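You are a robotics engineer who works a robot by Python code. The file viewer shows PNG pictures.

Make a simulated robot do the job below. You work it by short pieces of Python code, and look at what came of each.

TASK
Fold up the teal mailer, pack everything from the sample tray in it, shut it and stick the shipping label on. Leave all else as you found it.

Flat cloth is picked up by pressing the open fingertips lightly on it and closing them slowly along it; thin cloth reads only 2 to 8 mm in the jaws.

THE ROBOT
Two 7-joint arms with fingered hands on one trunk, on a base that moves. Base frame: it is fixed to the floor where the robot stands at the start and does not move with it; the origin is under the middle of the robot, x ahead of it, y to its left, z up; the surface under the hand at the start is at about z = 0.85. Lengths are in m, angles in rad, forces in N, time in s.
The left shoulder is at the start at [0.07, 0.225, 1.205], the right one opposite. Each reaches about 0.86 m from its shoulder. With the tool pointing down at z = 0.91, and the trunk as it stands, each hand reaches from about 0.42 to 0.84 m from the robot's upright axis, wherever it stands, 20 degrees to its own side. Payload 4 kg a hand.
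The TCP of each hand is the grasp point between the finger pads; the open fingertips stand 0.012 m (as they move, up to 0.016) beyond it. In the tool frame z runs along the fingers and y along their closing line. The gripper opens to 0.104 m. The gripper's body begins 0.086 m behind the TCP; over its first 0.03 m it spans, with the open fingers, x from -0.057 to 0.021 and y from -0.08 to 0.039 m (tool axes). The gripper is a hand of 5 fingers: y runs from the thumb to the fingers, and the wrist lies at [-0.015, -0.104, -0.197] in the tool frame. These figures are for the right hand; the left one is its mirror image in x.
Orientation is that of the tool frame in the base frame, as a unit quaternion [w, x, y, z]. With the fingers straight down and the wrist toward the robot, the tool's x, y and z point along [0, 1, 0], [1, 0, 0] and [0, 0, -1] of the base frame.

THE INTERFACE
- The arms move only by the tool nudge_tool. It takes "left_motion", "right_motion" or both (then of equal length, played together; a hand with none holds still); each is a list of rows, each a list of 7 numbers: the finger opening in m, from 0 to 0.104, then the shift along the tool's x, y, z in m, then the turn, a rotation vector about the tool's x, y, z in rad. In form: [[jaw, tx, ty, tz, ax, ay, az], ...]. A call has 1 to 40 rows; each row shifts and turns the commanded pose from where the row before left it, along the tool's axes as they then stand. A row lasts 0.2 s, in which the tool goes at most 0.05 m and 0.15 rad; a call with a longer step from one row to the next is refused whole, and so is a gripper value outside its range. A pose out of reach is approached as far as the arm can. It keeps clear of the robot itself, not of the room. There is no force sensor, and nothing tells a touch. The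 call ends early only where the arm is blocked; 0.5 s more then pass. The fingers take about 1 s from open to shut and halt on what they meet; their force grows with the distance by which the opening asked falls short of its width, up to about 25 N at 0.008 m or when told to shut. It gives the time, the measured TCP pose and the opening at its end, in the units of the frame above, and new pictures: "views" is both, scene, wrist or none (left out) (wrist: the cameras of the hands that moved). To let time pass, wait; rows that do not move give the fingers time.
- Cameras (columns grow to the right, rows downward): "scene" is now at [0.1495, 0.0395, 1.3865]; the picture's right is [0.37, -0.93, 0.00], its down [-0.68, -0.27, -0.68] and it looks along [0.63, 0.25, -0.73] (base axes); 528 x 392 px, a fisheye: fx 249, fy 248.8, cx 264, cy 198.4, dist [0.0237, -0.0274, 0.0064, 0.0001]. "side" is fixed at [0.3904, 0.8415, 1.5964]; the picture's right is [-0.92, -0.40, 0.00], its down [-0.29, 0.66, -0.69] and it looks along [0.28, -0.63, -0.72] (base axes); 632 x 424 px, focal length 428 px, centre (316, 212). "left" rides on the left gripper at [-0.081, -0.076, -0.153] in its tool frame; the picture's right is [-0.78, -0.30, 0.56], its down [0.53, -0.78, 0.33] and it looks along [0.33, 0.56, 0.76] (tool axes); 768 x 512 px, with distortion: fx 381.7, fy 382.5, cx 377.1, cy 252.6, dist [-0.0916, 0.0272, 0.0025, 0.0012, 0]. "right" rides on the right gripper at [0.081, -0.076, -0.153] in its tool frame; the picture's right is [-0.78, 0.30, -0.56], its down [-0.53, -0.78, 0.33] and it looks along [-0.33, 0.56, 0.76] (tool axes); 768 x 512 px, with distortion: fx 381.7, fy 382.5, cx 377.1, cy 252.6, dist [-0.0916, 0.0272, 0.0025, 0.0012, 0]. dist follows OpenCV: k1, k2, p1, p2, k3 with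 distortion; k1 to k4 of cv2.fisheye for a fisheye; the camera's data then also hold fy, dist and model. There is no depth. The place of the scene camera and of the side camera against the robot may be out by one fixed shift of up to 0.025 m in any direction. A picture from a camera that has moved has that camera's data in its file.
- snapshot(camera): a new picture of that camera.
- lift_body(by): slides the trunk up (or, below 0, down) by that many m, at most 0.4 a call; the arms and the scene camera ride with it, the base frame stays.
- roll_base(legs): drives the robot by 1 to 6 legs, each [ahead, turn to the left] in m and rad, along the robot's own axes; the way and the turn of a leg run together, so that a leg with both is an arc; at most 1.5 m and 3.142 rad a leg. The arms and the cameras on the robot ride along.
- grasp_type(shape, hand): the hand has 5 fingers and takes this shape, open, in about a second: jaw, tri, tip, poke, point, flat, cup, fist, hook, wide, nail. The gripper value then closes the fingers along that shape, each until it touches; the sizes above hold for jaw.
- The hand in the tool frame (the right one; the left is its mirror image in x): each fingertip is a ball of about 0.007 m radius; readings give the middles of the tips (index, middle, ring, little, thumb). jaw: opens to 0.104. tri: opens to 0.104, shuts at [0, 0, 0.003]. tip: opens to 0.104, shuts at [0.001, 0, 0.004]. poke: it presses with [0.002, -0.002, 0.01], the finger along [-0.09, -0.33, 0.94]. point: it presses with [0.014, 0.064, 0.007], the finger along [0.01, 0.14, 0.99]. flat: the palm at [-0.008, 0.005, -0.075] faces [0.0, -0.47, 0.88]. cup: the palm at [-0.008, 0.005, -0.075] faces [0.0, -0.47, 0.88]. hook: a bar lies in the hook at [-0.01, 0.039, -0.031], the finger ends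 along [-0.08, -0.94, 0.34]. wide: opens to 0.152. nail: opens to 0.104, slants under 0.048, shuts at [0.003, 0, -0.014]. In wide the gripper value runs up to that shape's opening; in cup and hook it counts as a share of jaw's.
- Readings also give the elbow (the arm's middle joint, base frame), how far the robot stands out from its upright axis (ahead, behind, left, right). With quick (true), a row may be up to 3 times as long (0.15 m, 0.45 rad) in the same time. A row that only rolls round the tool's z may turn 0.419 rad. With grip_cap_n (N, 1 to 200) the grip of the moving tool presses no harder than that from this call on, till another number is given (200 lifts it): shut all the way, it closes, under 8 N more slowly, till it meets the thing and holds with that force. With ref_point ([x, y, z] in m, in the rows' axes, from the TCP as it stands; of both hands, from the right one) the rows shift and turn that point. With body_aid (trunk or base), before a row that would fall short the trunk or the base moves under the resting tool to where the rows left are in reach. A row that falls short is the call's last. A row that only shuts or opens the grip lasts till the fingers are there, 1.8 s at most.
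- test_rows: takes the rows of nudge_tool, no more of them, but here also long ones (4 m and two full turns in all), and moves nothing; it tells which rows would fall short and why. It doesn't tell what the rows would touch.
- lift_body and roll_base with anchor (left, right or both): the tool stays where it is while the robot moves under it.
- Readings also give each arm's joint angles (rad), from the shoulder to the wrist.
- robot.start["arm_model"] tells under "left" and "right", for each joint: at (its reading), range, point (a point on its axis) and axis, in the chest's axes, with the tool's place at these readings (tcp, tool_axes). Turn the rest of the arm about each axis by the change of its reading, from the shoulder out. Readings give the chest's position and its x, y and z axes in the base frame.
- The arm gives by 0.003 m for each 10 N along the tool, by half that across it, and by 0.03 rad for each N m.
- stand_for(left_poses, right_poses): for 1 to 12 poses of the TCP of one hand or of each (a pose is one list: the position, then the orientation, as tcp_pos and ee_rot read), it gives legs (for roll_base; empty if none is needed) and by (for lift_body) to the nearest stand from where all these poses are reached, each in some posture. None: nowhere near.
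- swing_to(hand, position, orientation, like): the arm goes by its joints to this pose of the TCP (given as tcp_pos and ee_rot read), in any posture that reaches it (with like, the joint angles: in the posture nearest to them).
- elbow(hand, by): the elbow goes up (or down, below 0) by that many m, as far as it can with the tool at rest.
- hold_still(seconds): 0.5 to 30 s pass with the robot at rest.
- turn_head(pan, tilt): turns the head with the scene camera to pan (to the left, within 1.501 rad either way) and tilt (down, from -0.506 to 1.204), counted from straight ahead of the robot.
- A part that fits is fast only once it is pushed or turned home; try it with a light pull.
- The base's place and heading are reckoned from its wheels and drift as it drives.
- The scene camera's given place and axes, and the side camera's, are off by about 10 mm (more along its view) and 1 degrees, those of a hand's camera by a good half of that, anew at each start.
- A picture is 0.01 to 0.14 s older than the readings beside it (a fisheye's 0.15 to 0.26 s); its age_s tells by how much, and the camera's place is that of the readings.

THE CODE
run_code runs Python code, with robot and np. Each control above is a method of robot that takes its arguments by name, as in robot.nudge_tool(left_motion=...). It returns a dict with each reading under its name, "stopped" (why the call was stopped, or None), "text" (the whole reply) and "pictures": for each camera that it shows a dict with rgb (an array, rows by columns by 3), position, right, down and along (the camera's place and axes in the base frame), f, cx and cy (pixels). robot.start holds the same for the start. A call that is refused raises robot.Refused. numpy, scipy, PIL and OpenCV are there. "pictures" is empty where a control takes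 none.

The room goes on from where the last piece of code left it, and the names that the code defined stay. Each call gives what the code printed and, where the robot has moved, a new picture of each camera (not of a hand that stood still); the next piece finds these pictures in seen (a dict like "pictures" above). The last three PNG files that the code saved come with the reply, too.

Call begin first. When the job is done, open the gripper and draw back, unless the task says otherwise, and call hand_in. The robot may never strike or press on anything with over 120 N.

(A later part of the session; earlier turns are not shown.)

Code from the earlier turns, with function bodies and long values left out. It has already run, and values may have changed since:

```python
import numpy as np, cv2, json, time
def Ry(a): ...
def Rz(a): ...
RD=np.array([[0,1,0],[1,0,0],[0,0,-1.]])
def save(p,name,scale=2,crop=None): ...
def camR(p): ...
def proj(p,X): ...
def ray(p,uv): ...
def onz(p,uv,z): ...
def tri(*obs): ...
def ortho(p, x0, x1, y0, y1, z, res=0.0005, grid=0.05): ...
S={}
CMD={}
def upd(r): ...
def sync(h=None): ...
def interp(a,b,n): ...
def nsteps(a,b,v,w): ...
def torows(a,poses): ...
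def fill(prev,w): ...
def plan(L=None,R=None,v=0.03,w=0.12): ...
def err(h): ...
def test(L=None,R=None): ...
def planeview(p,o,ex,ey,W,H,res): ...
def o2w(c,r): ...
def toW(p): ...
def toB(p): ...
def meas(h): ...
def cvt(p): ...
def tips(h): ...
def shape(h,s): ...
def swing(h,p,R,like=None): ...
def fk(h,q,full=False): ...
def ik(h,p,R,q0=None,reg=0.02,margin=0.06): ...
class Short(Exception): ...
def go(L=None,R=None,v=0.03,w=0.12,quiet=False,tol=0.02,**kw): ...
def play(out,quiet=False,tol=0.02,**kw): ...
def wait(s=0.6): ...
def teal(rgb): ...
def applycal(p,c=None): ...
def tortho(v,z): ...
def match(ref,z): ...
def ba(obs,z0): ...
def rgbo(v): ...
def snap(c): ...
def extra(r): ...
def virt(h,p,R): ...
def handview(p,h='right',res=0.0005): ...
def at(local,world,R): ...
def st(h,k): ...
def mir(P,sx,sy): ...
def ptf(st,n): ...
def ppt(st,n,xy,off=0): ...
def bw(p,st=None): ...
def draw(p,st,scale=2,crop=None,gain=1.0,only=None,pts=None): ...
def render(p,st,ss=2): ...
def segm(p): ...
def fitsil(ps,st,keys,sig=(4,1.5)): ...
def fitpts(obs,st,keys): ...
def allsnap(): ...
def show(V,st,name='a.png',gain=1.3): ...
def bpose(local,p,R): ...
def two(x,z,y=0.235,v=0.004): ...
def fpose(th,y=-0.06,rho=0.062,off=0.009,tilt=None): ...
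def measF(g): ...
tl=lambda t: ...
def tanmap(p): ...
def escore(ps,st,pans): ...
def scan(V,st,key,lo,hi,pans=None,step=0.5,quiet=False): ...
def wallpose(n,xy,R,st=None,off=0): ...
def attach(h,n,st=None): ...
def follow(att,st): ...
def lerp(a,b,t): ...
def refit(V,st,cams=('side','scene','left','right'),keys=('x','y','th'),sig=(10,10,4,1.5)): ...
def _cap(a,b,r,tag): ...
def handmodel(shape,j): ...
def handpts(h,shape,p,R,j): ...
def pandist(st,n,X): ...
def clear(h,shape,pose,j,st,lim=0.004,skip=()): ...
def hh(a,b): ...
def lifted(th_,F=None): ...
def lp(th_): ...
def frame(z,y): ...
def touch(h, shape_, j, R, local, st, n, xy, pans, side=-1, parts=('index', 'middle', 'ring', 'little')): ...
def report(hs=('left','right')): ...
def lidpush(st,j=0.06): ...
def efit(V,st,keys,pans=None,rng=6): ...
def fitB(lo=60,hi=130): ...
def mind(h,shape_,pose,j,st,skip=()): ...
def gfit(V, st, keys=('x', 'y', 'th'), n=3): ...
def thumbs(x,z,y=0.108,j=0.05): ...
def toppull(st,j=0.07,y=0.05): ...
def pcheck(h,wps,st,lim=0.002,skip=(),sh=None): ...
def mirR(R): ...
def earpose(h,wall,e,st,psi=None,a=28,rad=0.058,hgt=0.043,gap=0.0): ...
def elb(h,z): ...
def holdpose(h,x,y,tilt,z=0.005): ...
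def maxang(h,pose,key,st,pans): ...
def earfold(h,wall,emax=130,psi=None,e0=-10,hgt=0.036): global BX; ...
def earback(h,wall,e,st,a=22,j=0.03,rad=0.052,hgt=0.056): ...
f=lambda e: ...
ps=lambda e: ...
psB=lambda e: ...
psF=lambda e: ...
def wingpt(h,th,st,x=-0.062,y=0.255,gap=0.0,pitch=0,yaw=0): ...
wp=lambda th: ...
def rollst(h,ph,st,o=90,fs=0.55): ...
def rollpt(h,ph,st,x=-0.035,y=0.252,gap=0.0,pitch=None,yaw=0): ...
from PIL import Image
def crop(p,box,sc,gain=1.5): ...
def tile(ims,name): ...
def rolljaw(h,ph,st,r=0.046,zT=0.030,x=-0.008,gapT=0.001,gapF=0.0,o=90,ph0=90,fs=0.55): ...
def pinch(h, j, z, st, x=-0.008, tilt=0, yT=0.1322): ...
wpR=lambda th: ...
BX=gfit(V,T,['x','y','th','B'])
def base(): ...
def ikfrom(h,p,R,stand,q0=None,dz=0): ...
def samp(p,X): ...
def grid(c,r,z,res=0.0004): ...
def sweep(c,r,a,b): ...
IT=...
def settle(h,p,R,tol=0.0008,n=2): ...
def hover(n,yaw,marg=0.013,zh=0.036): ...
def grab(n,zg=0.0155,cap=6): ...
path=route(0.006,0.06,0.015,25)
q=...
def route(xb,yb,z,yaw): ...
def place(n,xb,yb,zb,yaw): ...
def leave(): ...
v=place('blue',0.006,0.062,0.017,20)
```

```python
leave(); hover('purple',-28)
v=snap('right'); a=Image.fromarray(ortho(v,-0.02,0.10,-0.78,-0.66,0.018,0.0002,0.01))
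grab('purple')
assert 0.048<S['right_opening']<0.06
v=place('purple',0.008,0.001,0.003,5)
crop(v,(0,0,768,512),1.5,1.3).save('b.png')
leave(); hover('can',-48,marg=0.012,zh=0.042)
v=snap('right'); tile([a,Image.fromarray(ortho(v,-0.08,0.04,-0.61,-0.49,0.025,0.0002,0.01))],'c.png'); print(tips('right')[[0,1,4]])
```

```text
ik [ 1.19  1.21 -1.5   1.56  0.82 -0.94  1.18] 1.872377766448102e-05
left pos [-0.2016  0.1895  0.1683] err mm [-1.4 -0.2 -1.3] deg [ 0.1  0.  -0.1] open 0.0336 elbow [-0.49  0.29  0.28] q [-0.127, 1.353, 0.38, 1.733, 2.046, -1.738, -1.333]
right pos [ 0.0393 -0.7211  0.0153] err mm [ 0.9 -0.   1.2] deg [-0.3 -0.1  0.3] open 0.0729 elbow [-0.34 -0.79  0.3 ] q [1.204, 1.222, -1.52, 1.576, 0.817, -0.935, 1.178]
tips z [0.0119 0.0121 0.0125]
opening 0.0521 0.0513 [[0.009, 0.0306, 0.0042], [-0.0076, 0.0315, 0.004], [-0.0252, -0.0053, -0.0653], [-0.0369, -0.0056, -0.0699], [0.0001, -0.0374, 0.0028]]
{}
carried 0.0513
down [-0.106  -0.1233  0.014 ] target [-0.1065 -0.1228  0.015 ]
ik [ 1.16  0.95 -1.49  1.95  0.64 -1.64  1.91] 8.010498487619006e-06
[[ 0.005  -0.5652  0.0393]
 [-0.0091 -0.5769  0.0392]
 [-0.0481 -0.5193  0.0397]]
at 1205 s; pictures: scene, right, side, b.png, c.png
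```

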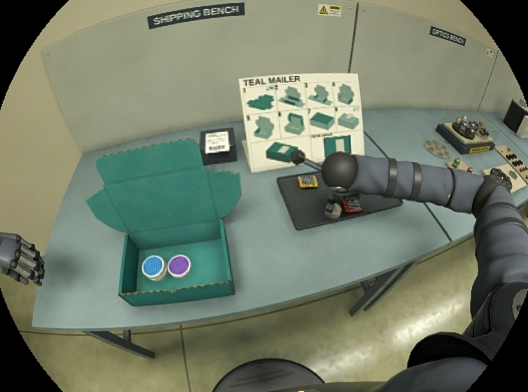

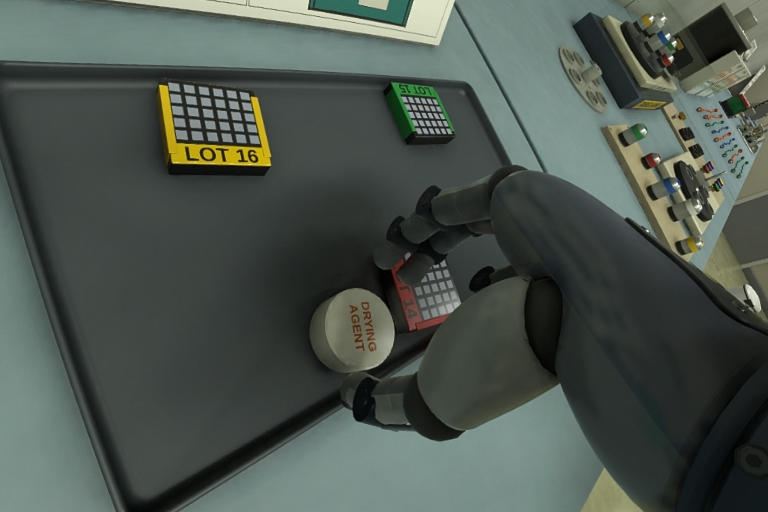

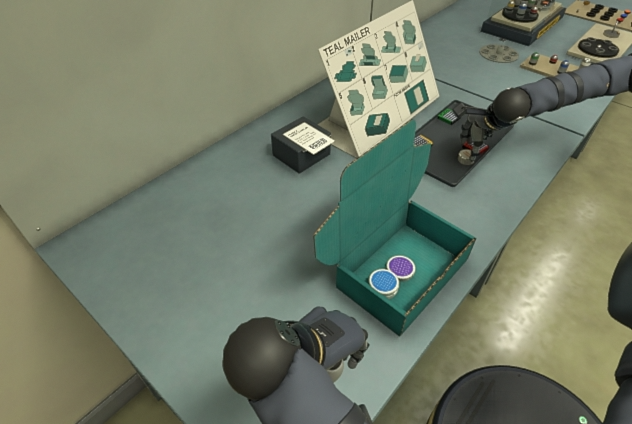

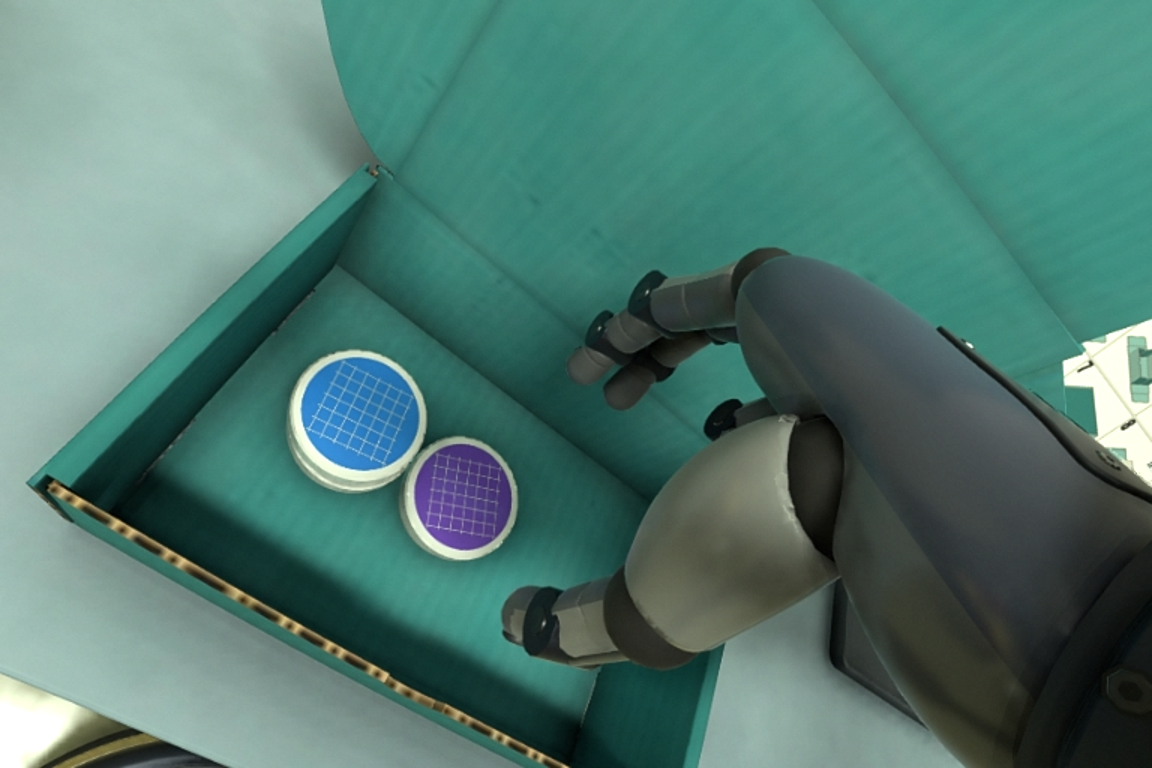

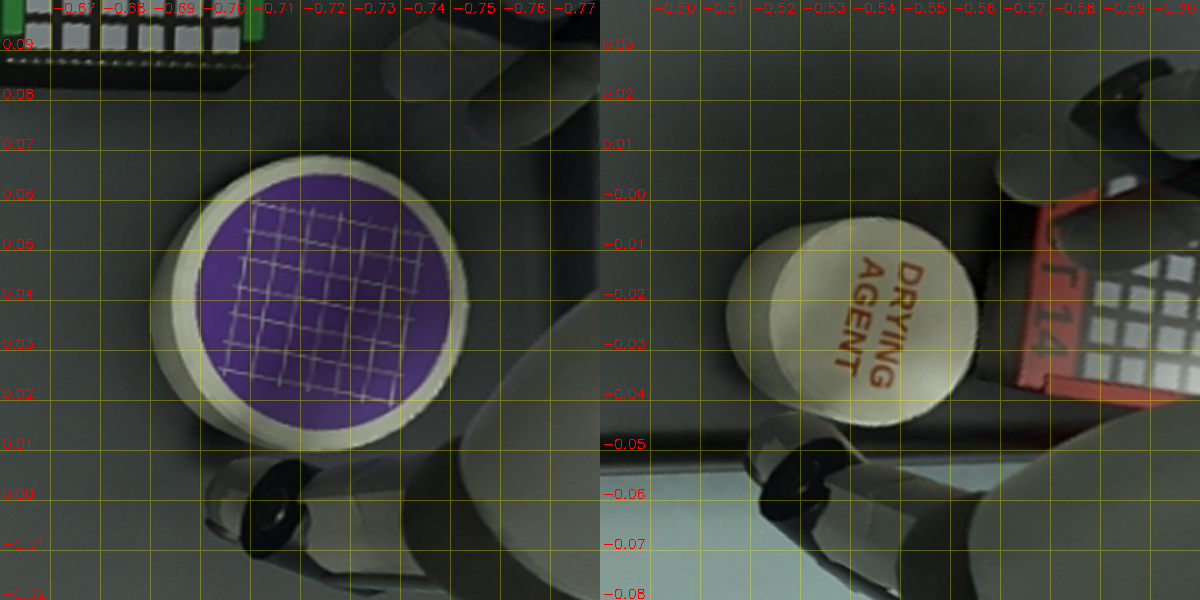

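```python
go(R=[(CMD['right'][0]+[0,0.0005,0],None,0.049)],quiet=True)
grab('can',zg=0.022)
assert 0.033<S['right_opening']<0.046
v=place('can',0.008,0.000,0.017+0.0062,0)
crop(v,(0,0,768,512),1.5,1.3).save('b.png')
q=np.array([0.9,0.6,-0.7,1.2,1.5,-1.5,-1.0])
for n,yaw in (('red',83),('ychip',83),('green',90)):
    for stand in [(-0.5515,-0.264,1.8),(-0.47,-0.29,-15),(-0.47,-0.30,-25)]:
        r=ikfrom('right',list(IT[n][0])+[0.015],Rz(yaw)@RD,stand,q); print(n,stand,np.round(r[0],2),round(r[1],4))
```

```text
left pos [-0.2023  0.1879  0.1678] err mm [-2.1 -1.8 -1.8] deg [ 0.1  0.  -0.1] open 0.0336 elbow [-0.49  0.29  0.28] q [-0.119, 1.344, 0.375, 1.733, 2.039, -1.744, -1.332]
right pos [-0.0242 -0.5462  0.022 ] err mm [ 1.1 -1.4 -0.7] deg [-0.1 -0.1 -0.1] open 0.0482 elbow [-0.27 -0.74  0.27] q [1.168, 0.949, -1.499, 1.953, 0.648, -1.641, 1.915]
tips z [0.0181 0.018  0.0191]
opening 0.036 0.035 [[0.0085, 0.0241, 0.0043], [-0.0096, 0.024, 0.0044], [-0.0245, -0.0054, -0.0652], [-0.0369, -0.0067, -0.0704], [0.0006, -0.0276, 0.0033]]
{}
carried 0.0372
down [-0.1071 -0.124   0.0345] target [-0.1065 -0.1238  0.0352]
red (-0.5515, -0.264, 1.8) [ 0.67  0.93 -0.54  1.32  1.66 -1.49 -1.31] 0.0
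red (-0.47, -0.29, -15) [ 0.78  0.67 -0.71  1.47  1.55 -1.52 -1.19] 0.0
red (-0.47, -0.3, -25) [ 0.91  0.41 -0.83  1.29  1.48 -1.56 -1.24] 0.0
ychip (-0.5515, -0.264, 1.8) [ 1.06  0.51 -0.71  0.76  1.48 -1.49 -1.4 ] 0.0
ychip (-0.47, -0.29, -15) [ 1.04  0.25 -0.83  0.94  1.43 -1.47 -1.26] 0.0
ychip (-0.47, -0.3, -25) [ 1.17 -0.08 -0.88  0.56  1.4  -1.46 -1.43] 0.0001
green (-0.5515, -0.264, 1.8) [ 1.3   0.54 -0.69  0.13  1.39 -1.58 -2.02] 0.0207
green (-0.47, -0.29, -15) [ 1.32  0.21 -0.8   0.13  1.42 -1.62 -1.97] 0.0076
green (-0.47, -0.3, -25) [ 1.34  0.01 -0.99  0.13  1.57 -1.52 -1.95] 0.0224
at 1228 s; pictures: scene, right, side, b.png
```

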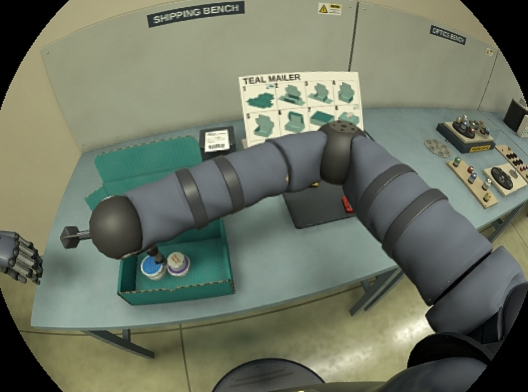

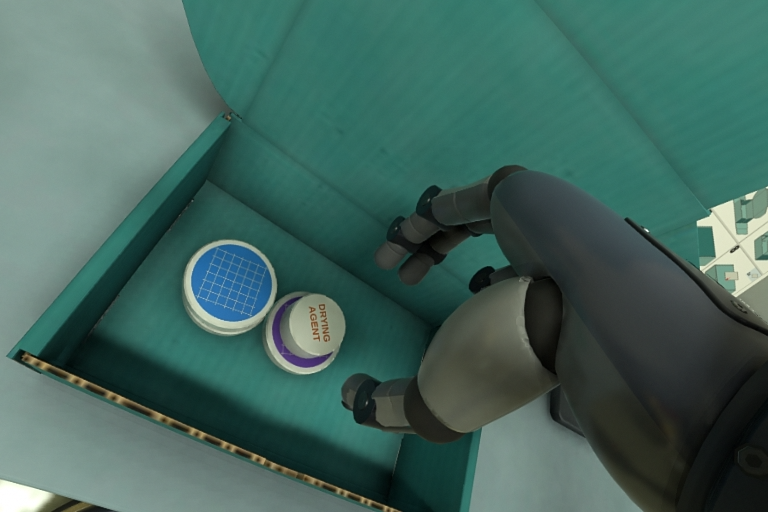

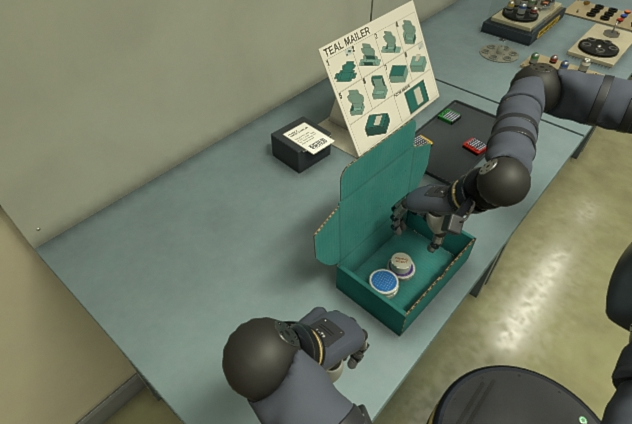

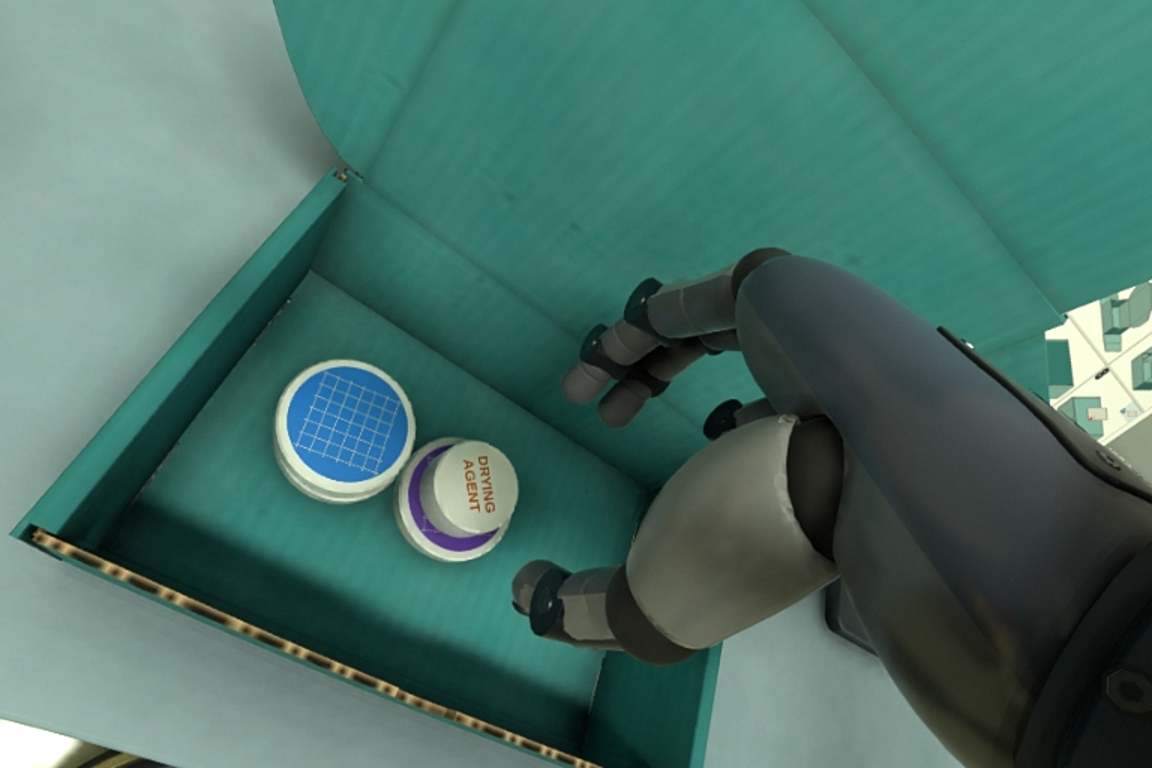

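```python
for yb in (-0.057,-0.06):
  for yaw in (0,5,10):
    print(yb,yaw,[c for c in clear('right','tri',(bw([0.008,yb,0.015]),Rz(yaw)@RD),0.063,BX,0.008,skip=('base',)) if 'table' not in c])
r=ikfrom('right',list(IT['green'][0])+[0.015],Rz(90)@RD,(-0.47,-0.262,1.8),q); print(np.round(r[0],2),r[1])
leave(); hover('red',83,zh=0.034)
v=snap('right'); Image.fromarray(ortho(v,-0.08,0.04,-0.67,-0.55,0.0155,0.0002,0.01)).save('c.png'); print(tips('right')[[0,1,4]]); report()
```

```text
-0.057 0 ['little-sR 6', 'little-iR 5', 'littletip-iR 8']
-0.057 5 ['little-iR 7', 'littletip-iR 8']
-0.057 10 ['middle-B 8', 'littletip-iR 8']
-0.06 0 ['little-eBR 8', 'little-sR 3', 'littletip-sR 6', 'little-iR 2', 'littletip-iR 5']
-0.06 5 ['little-sR 6', 'littletip-sR 6', 'little-iR 4', 'littletip-iR 5']
-0.06 10 ['middle-B 8', 'littletip-sR 6', 'little-iR 5', 'littletip-iR 5']
[ 1.02  0.77 -0.65  0.66  1.56 -1.71 -1.79] 4.511785686093195e-05
ik [ 0.87  1.04 -0.97  1.3   1.89 -1.29 -1.38] 5.592132978317131e-05
[[-0.0219 -0.5691  0.0297]
 [-0.005  -0.571   0.0291]
 [-0.0213 -0.6484  0.0305]]
left pos [-0.2011  0.1879  0.1693] err mm [-0.9 -1.8 -0.3] deg [ 0.1  0.  -0.1] open 0.0336 elbow [-0.49  0.29  0.28] q [-0.122, 1.337, 0.372, 1.733, 2.03, -1.74, -1.337]
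right pos [-0.0174 -0.6089  0.0337] err mm [ 0.9 -0.4  0.3] deg [-0.1 -0.1  0.1] open 0.0619 elbow [-0.31 -0.77  0.31] q [1.321, 1.127, -1.6, 1.333, 2.192, -1.131, -1.445]
at 1237 s; pictures: scene, right, side, c.png
```

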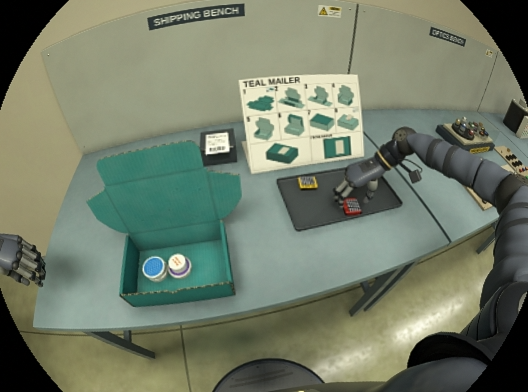

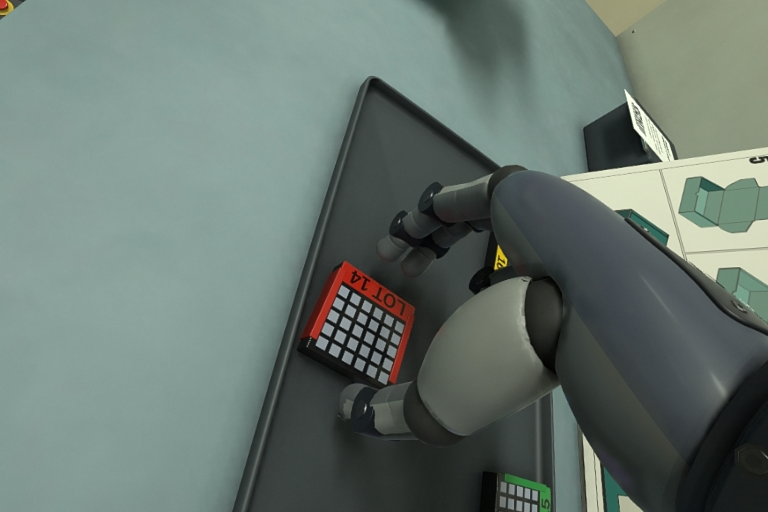

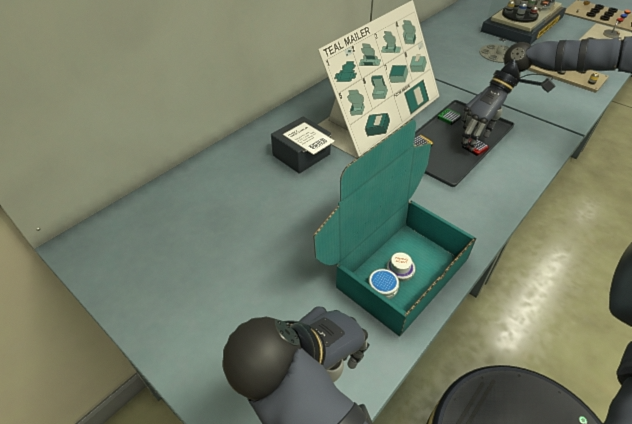

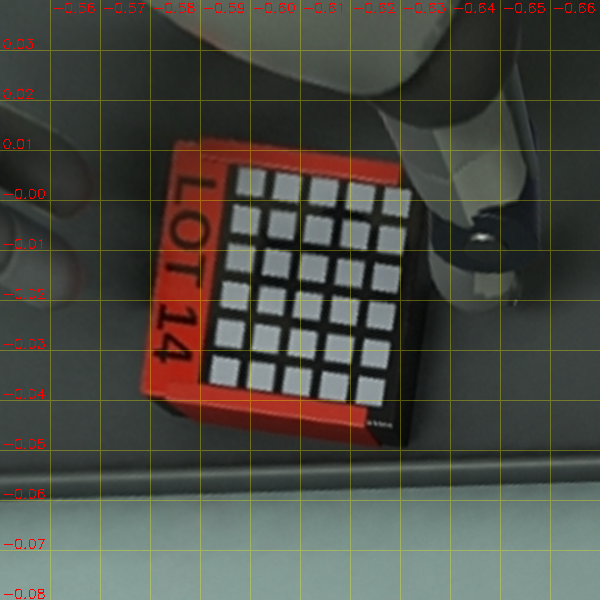

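```python
grab('red',zg=0.015)
assert 0.043<S['right_opening']<0.056
v=place('red',0.008,-0.059,0.0025,3)
crop(v,(0,0,768,512),1.5,1.3).save('b.png')
leave(); hover('ychip',83,zh=0.034)
v=snap('right'); Image.fromarray(ortho(v,0.04,0.16,-0.57,-0.45,0.0155,0.0002,0.01)).save('c.png'); print(tips('right')[[0,1,4]]); report()
```

```text
left pos [-0.2012  0.1878  0.1692] err mm [-1.  -1.8 -0.4] deg [ 0.1  0.  -0.1] open 0.0336 elbow [-0.49  0.29  0.28] q [-0.122, 1.337, 0.372, 1.733, 2.03, -1.74, -1.337]
right pos [-0.0179 -0.6094  0.0161] err mm [ 0.4 -0.9  1.4] deg [ 0.  -0.1  0.1] open 0.0619 elbow [-0.3  -0.77  0.31] q [1.281, 1.11, -1.597, 1.309, 2.197, -1.107, -1.475]
tips z [0.0122 0.0125 0.0128]
opening 0.0468 0.0461 [[0.0088, 0.0294, 0.0035], [-0.0085, 0.03, 0.0043], [-0.025, -0.0051, -0.0655], [-0.0368, -0.0059, -0.0703], [-0.0006, -0.0323, 0.0029]]
{}
carried 0.046
down [-0.106  -0.1815  0.0154] target [-0.1063 -0.1828  0.0145]
ik [ 1.11  0.55 -0.94  0.74  1.67 -1.39 -1.41] 0.0001285177006545097
[[ 0.0978 -0.4739  0.0296]
 [ 0.1166 -0.4754  0.0299]
 [ 0.0976 -0.5529  0.0309]]
left pos [-0.202   0.1897  0.1681] err mm [-1.8 -0.  -1.5] deg [ 0.1  0.1 -0.1] open 0.0336 elbow [-0.49  0.29  0.29] q [-0.126, 1.335, 0.372, 1.733, 2.028, -1.737, -1.339]
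right pos [ 0.1022 -0.513   0.0336] err mm [ 0.1 -2.3  1.3] deg [-0.4 -0.3 -0.2] open 0.0648 elbow [-0.2  -0.65  0.28] q [1.299, 0.634, -1.424, 0.791, 2.065, -1.248, -1.421]
at 1270 s; pictures: scene, right, side, b.png, c.png
```

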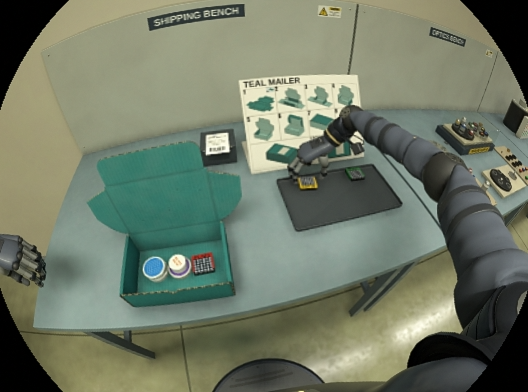

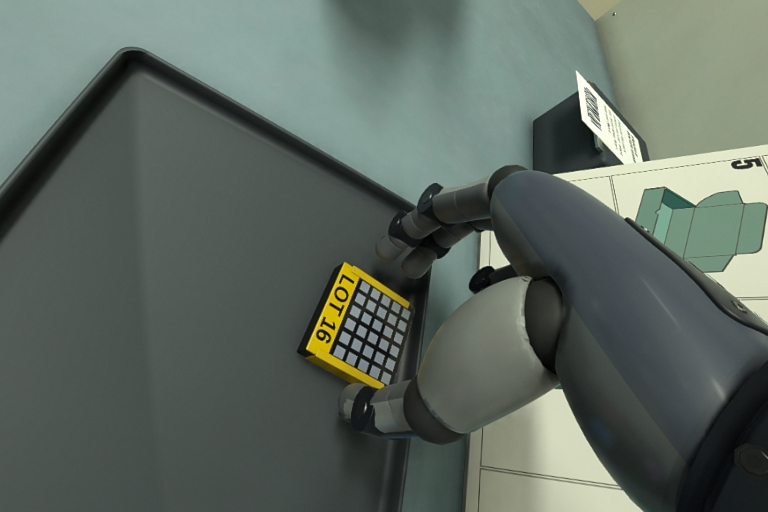

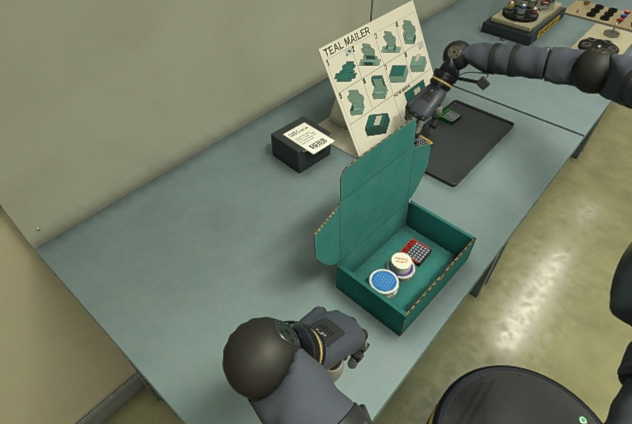

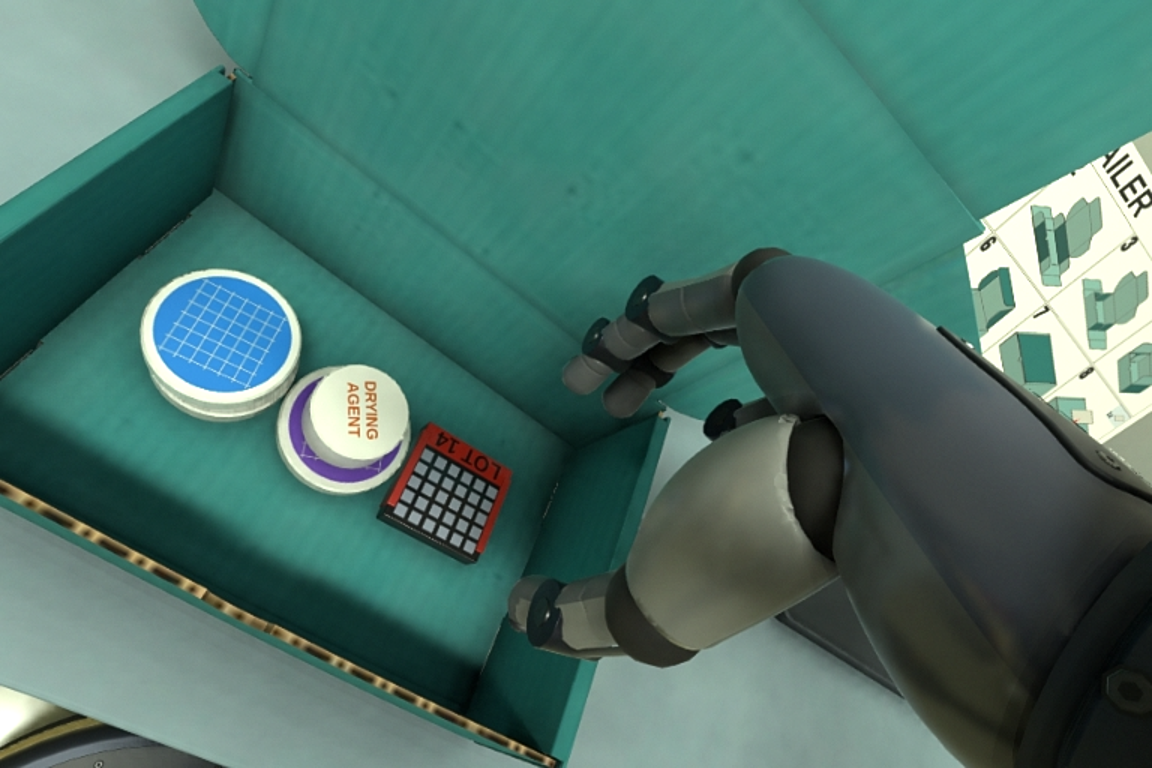

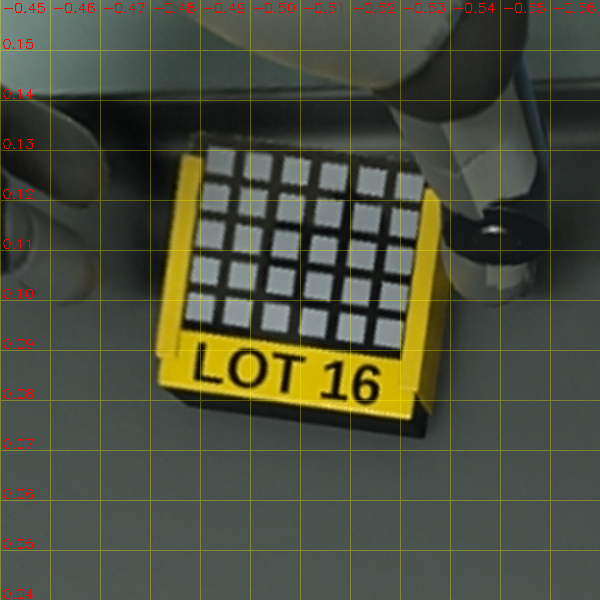

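```python
go(R=[(CMD['right'][0]+[0.0015,0.0015,0],None)],quiet=True); wait()
grab('ychip',zg=0.0148)
assert 0.043<S['right_opening']<0.056
go(R=[(CMD['right'][0]+[-0.04,0,0.03],None)],v=0.015,quiet=True)
v=place('ychip',0.008,-0.059,0.0025+0.0112,3)
crop(v,(0,0,768,512),1.5,1.3).save('b.png')
leave(); go(R=[(np.array([-0.06,-0.62,0.12]),Rz(60)@RD)],quiet=True); report(); print(S['stands out'])
```

```text
left pos [-0.2024  0.1896  0.1682] err mm [-2.2 -0.1 -1.4] deg [ 0.1  0.  -0.1] open 0.0336 elbow [-0.49  0.29  0.29] q [-0.126, 1.335, 0.372, 1.733, 2.028, -1.737, -1.339]
right pos [ 0.1047 -0.5106  0.0159] err mm [ 1.1 -1.4  3.2] deg [-0.2 -0.4  0.1] open 0.0647 elbow [-0.2  -0.65  0.28] q [1.267, 0.606, -1.41, 0.747, 2.061, -1.237, -1.456]
tips z [0.012  0.0124 0.013 ]
opening 0.048 0.048 [[0.0087, 0.0303, 0.0037], [-0.0087, 0.0299, 0.0029], [-0.0252, -0.0048, -0.0658], [-0.0362, -0.0059, -0.0696], [0.0002, -0.0338, 0.0026]]
{}
carried 0.0472
down [-0.1074 -0.1839  0.0277] target [-0.1063 -0.1828  0.0257]
left pos [-0.1999  0.188   0.1674] err mm [ 0.3 -1.7 -2.2] deg [ 0.1  0.1 -0.1] open 0.0336 elbow [-0.49  0.29  0.29] q [-0.124, 1.337, 0.372, 1.733, 2.03, -1.738, -1.337]
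right pos [-0.0574 -0.6228  0.1225] err mm [ 2.6 -2.8  2.5] deg [ 0.1 -0.4 -0.2] open 0.0637 elbow [-0.4  -0.81  0.35] q [1.422, 1.426, -1.52, 1.737, 2.009, -1.005, -0.86]
[0.546, 0.27, 0.613, 0.609]
at 1299 s; pictures: scene, right, side, b.png
```

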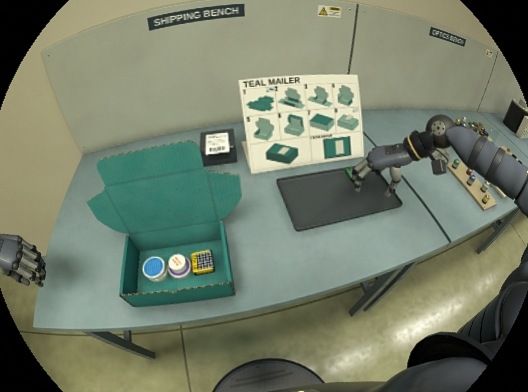

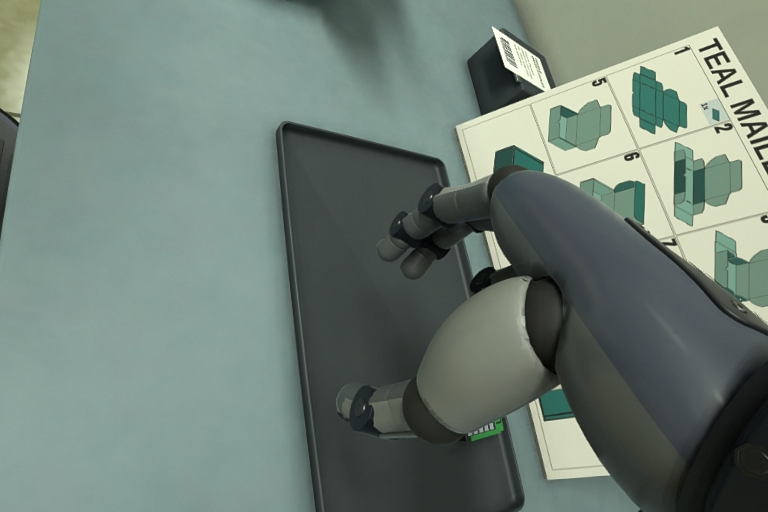

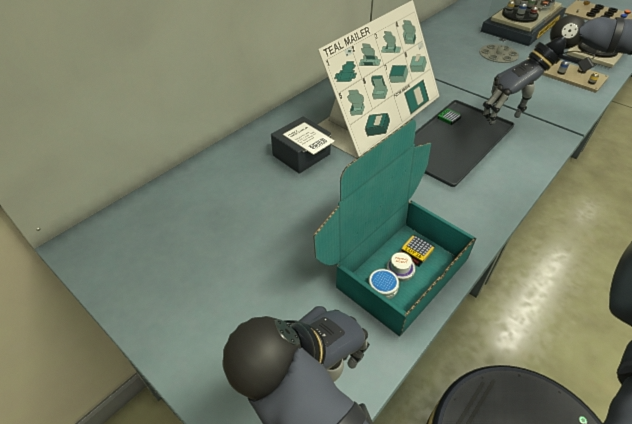

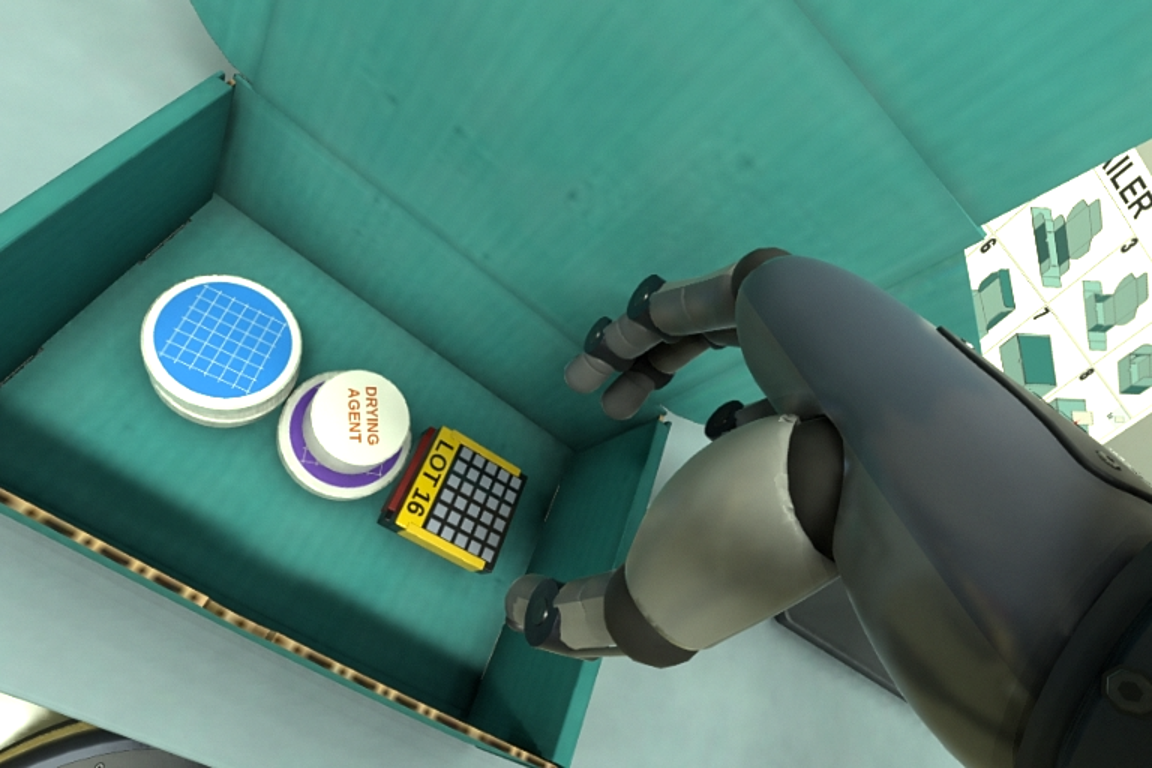

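```python
r=robot.roll_base(legs=[[0.08,0]]); print(r['stopped']); upd(r); sync(); print(base())
hover('green',89,zh=0.034)
v=snap('right'); Image.fromarray(ortho(v,0.05,0.17,-0.745,-0.625,0.0155,0.0002,0.01)).save('c.png'); print(tips('right')[[0,1,4]]); report()
```

```text
None
(array([-0.4717, -0.261 ]), np.float64(2.1237167919183157))
ik [ 1.25  0.84 -1.43  0.61  2.17 -1.5  -1.87] 0.00010280197342627023
[[ 0.1049 -0.6469  0.0291]
 [ 0.1214 -0.6479  0.0292]
 [ 0.1106 -0.7266  0.0304]]
left pos [-0.1211  0.1913  0.1691] err mm [2.  0.7 0.8] deg [0. 0. 0.] open 0.0336 elbow [-0.41  0.29  0.29] q [-0.126, 1.333, 0.37, 1.733, 2.026, -1.737, -1.34]
right pos [ 0.1122 -0.6865  0.0335] err mm [ 1.1 -0.  -0.8] deg [-0.   0.1 -0.1] open 0.0641 elbow [-0.17 -0.71  0.3 ] q [1.29, 0.874, -1.477, 0.661, 2.192, -1.499, -1.833]
at 1305 s; pictures: scene, right, left, side, c.png
```

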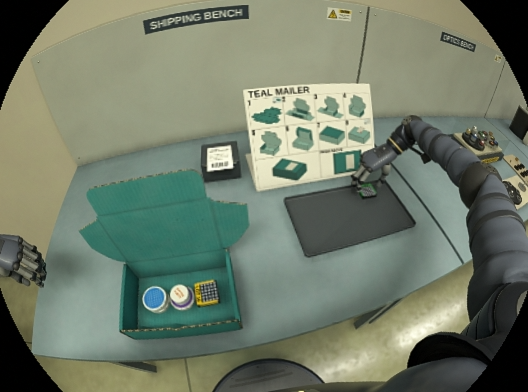

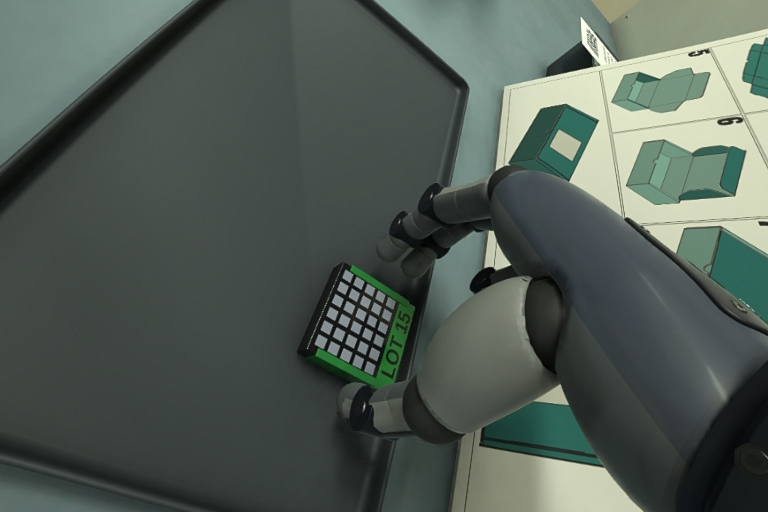

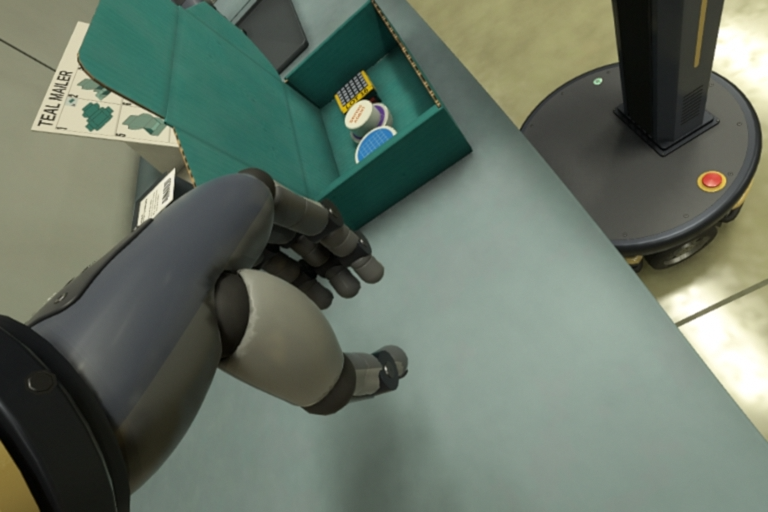

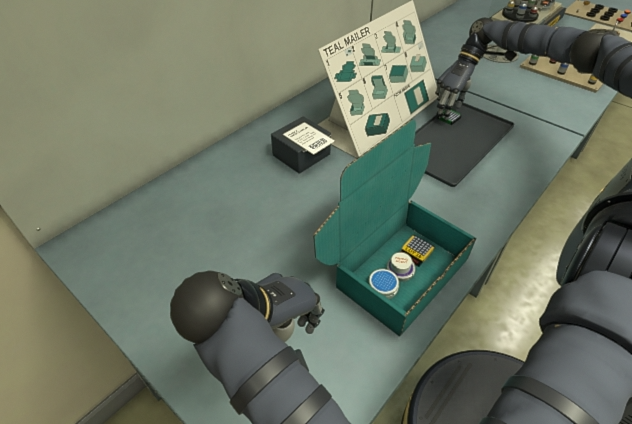

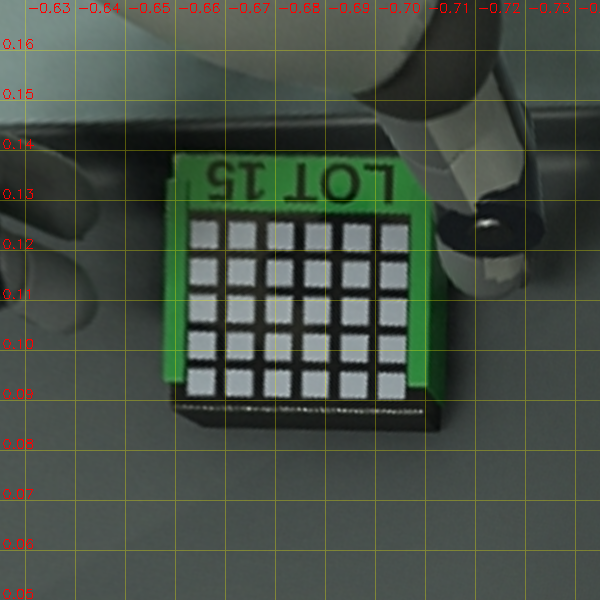

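```python
go(R=[(CMD['right'][0]+[0.001,0.002,0],None)],quiet=True); wait()
grab('green',zg=0.0148)
assert 0.043<S['right_opening']<0.056
go(R=[(CMD['right'][0]+[-0.03,0,0.04],None)],v=0.015,quiet=True)
r=robot.roll_base(legs=[[-0.08,0]]); print(r['stopped']); upd(r); sync(); print(base(),CMD['right'][2],S['right_opening'])
CMD['right'][2]=0.0
V=allsnap(); s=gfit(V,BX,['x','y','th','B']); print({k:s[k] for k in ('x','y','th','B')}); show(V,BX)
```

```text
left pos [-0.1212  0.1914  0.169 ] err mm [1.8 0.9 0.7] deg [0. 0. 0.] open 0.0336 elbow [-0.41  0.29  0.29] q [-0.126, 1.333, 0.37, 1.733, 2.026, -1.737, -1.34]
right pos [ 0.1123 -0.6845  0.0164] err mm [ 0.2 -0.1  0.1] deg [0.1 0.  0. ] open 0.0641 elbow [-0.16 -0.71  0.29] q [1.257, 0.846, -1.464, 0.618, 2.192, -1.487, -1.864]
tips z [0.0121 0.0122 0.0132]
opening 0.0481 0.0481 [[0.0085, 0.0313, 0.0041], [-0.0088, 0.0303, 0.0032], [-0.0252, -0.0055, -0.0653], [-0.0374, -0.0049, -0.0713], [0.0015, -0.033, 0.0035]]
None
(array([-0.5532, -0.2664]), np.float64(2.2383083509444788)) 0.0 0.0479
{'x': -0.1151, 'y': -0.1227, 'th': -0.0681, 'B': 86.5832}
at 1315 s; pictures: scene, right, left, side, a.png
```

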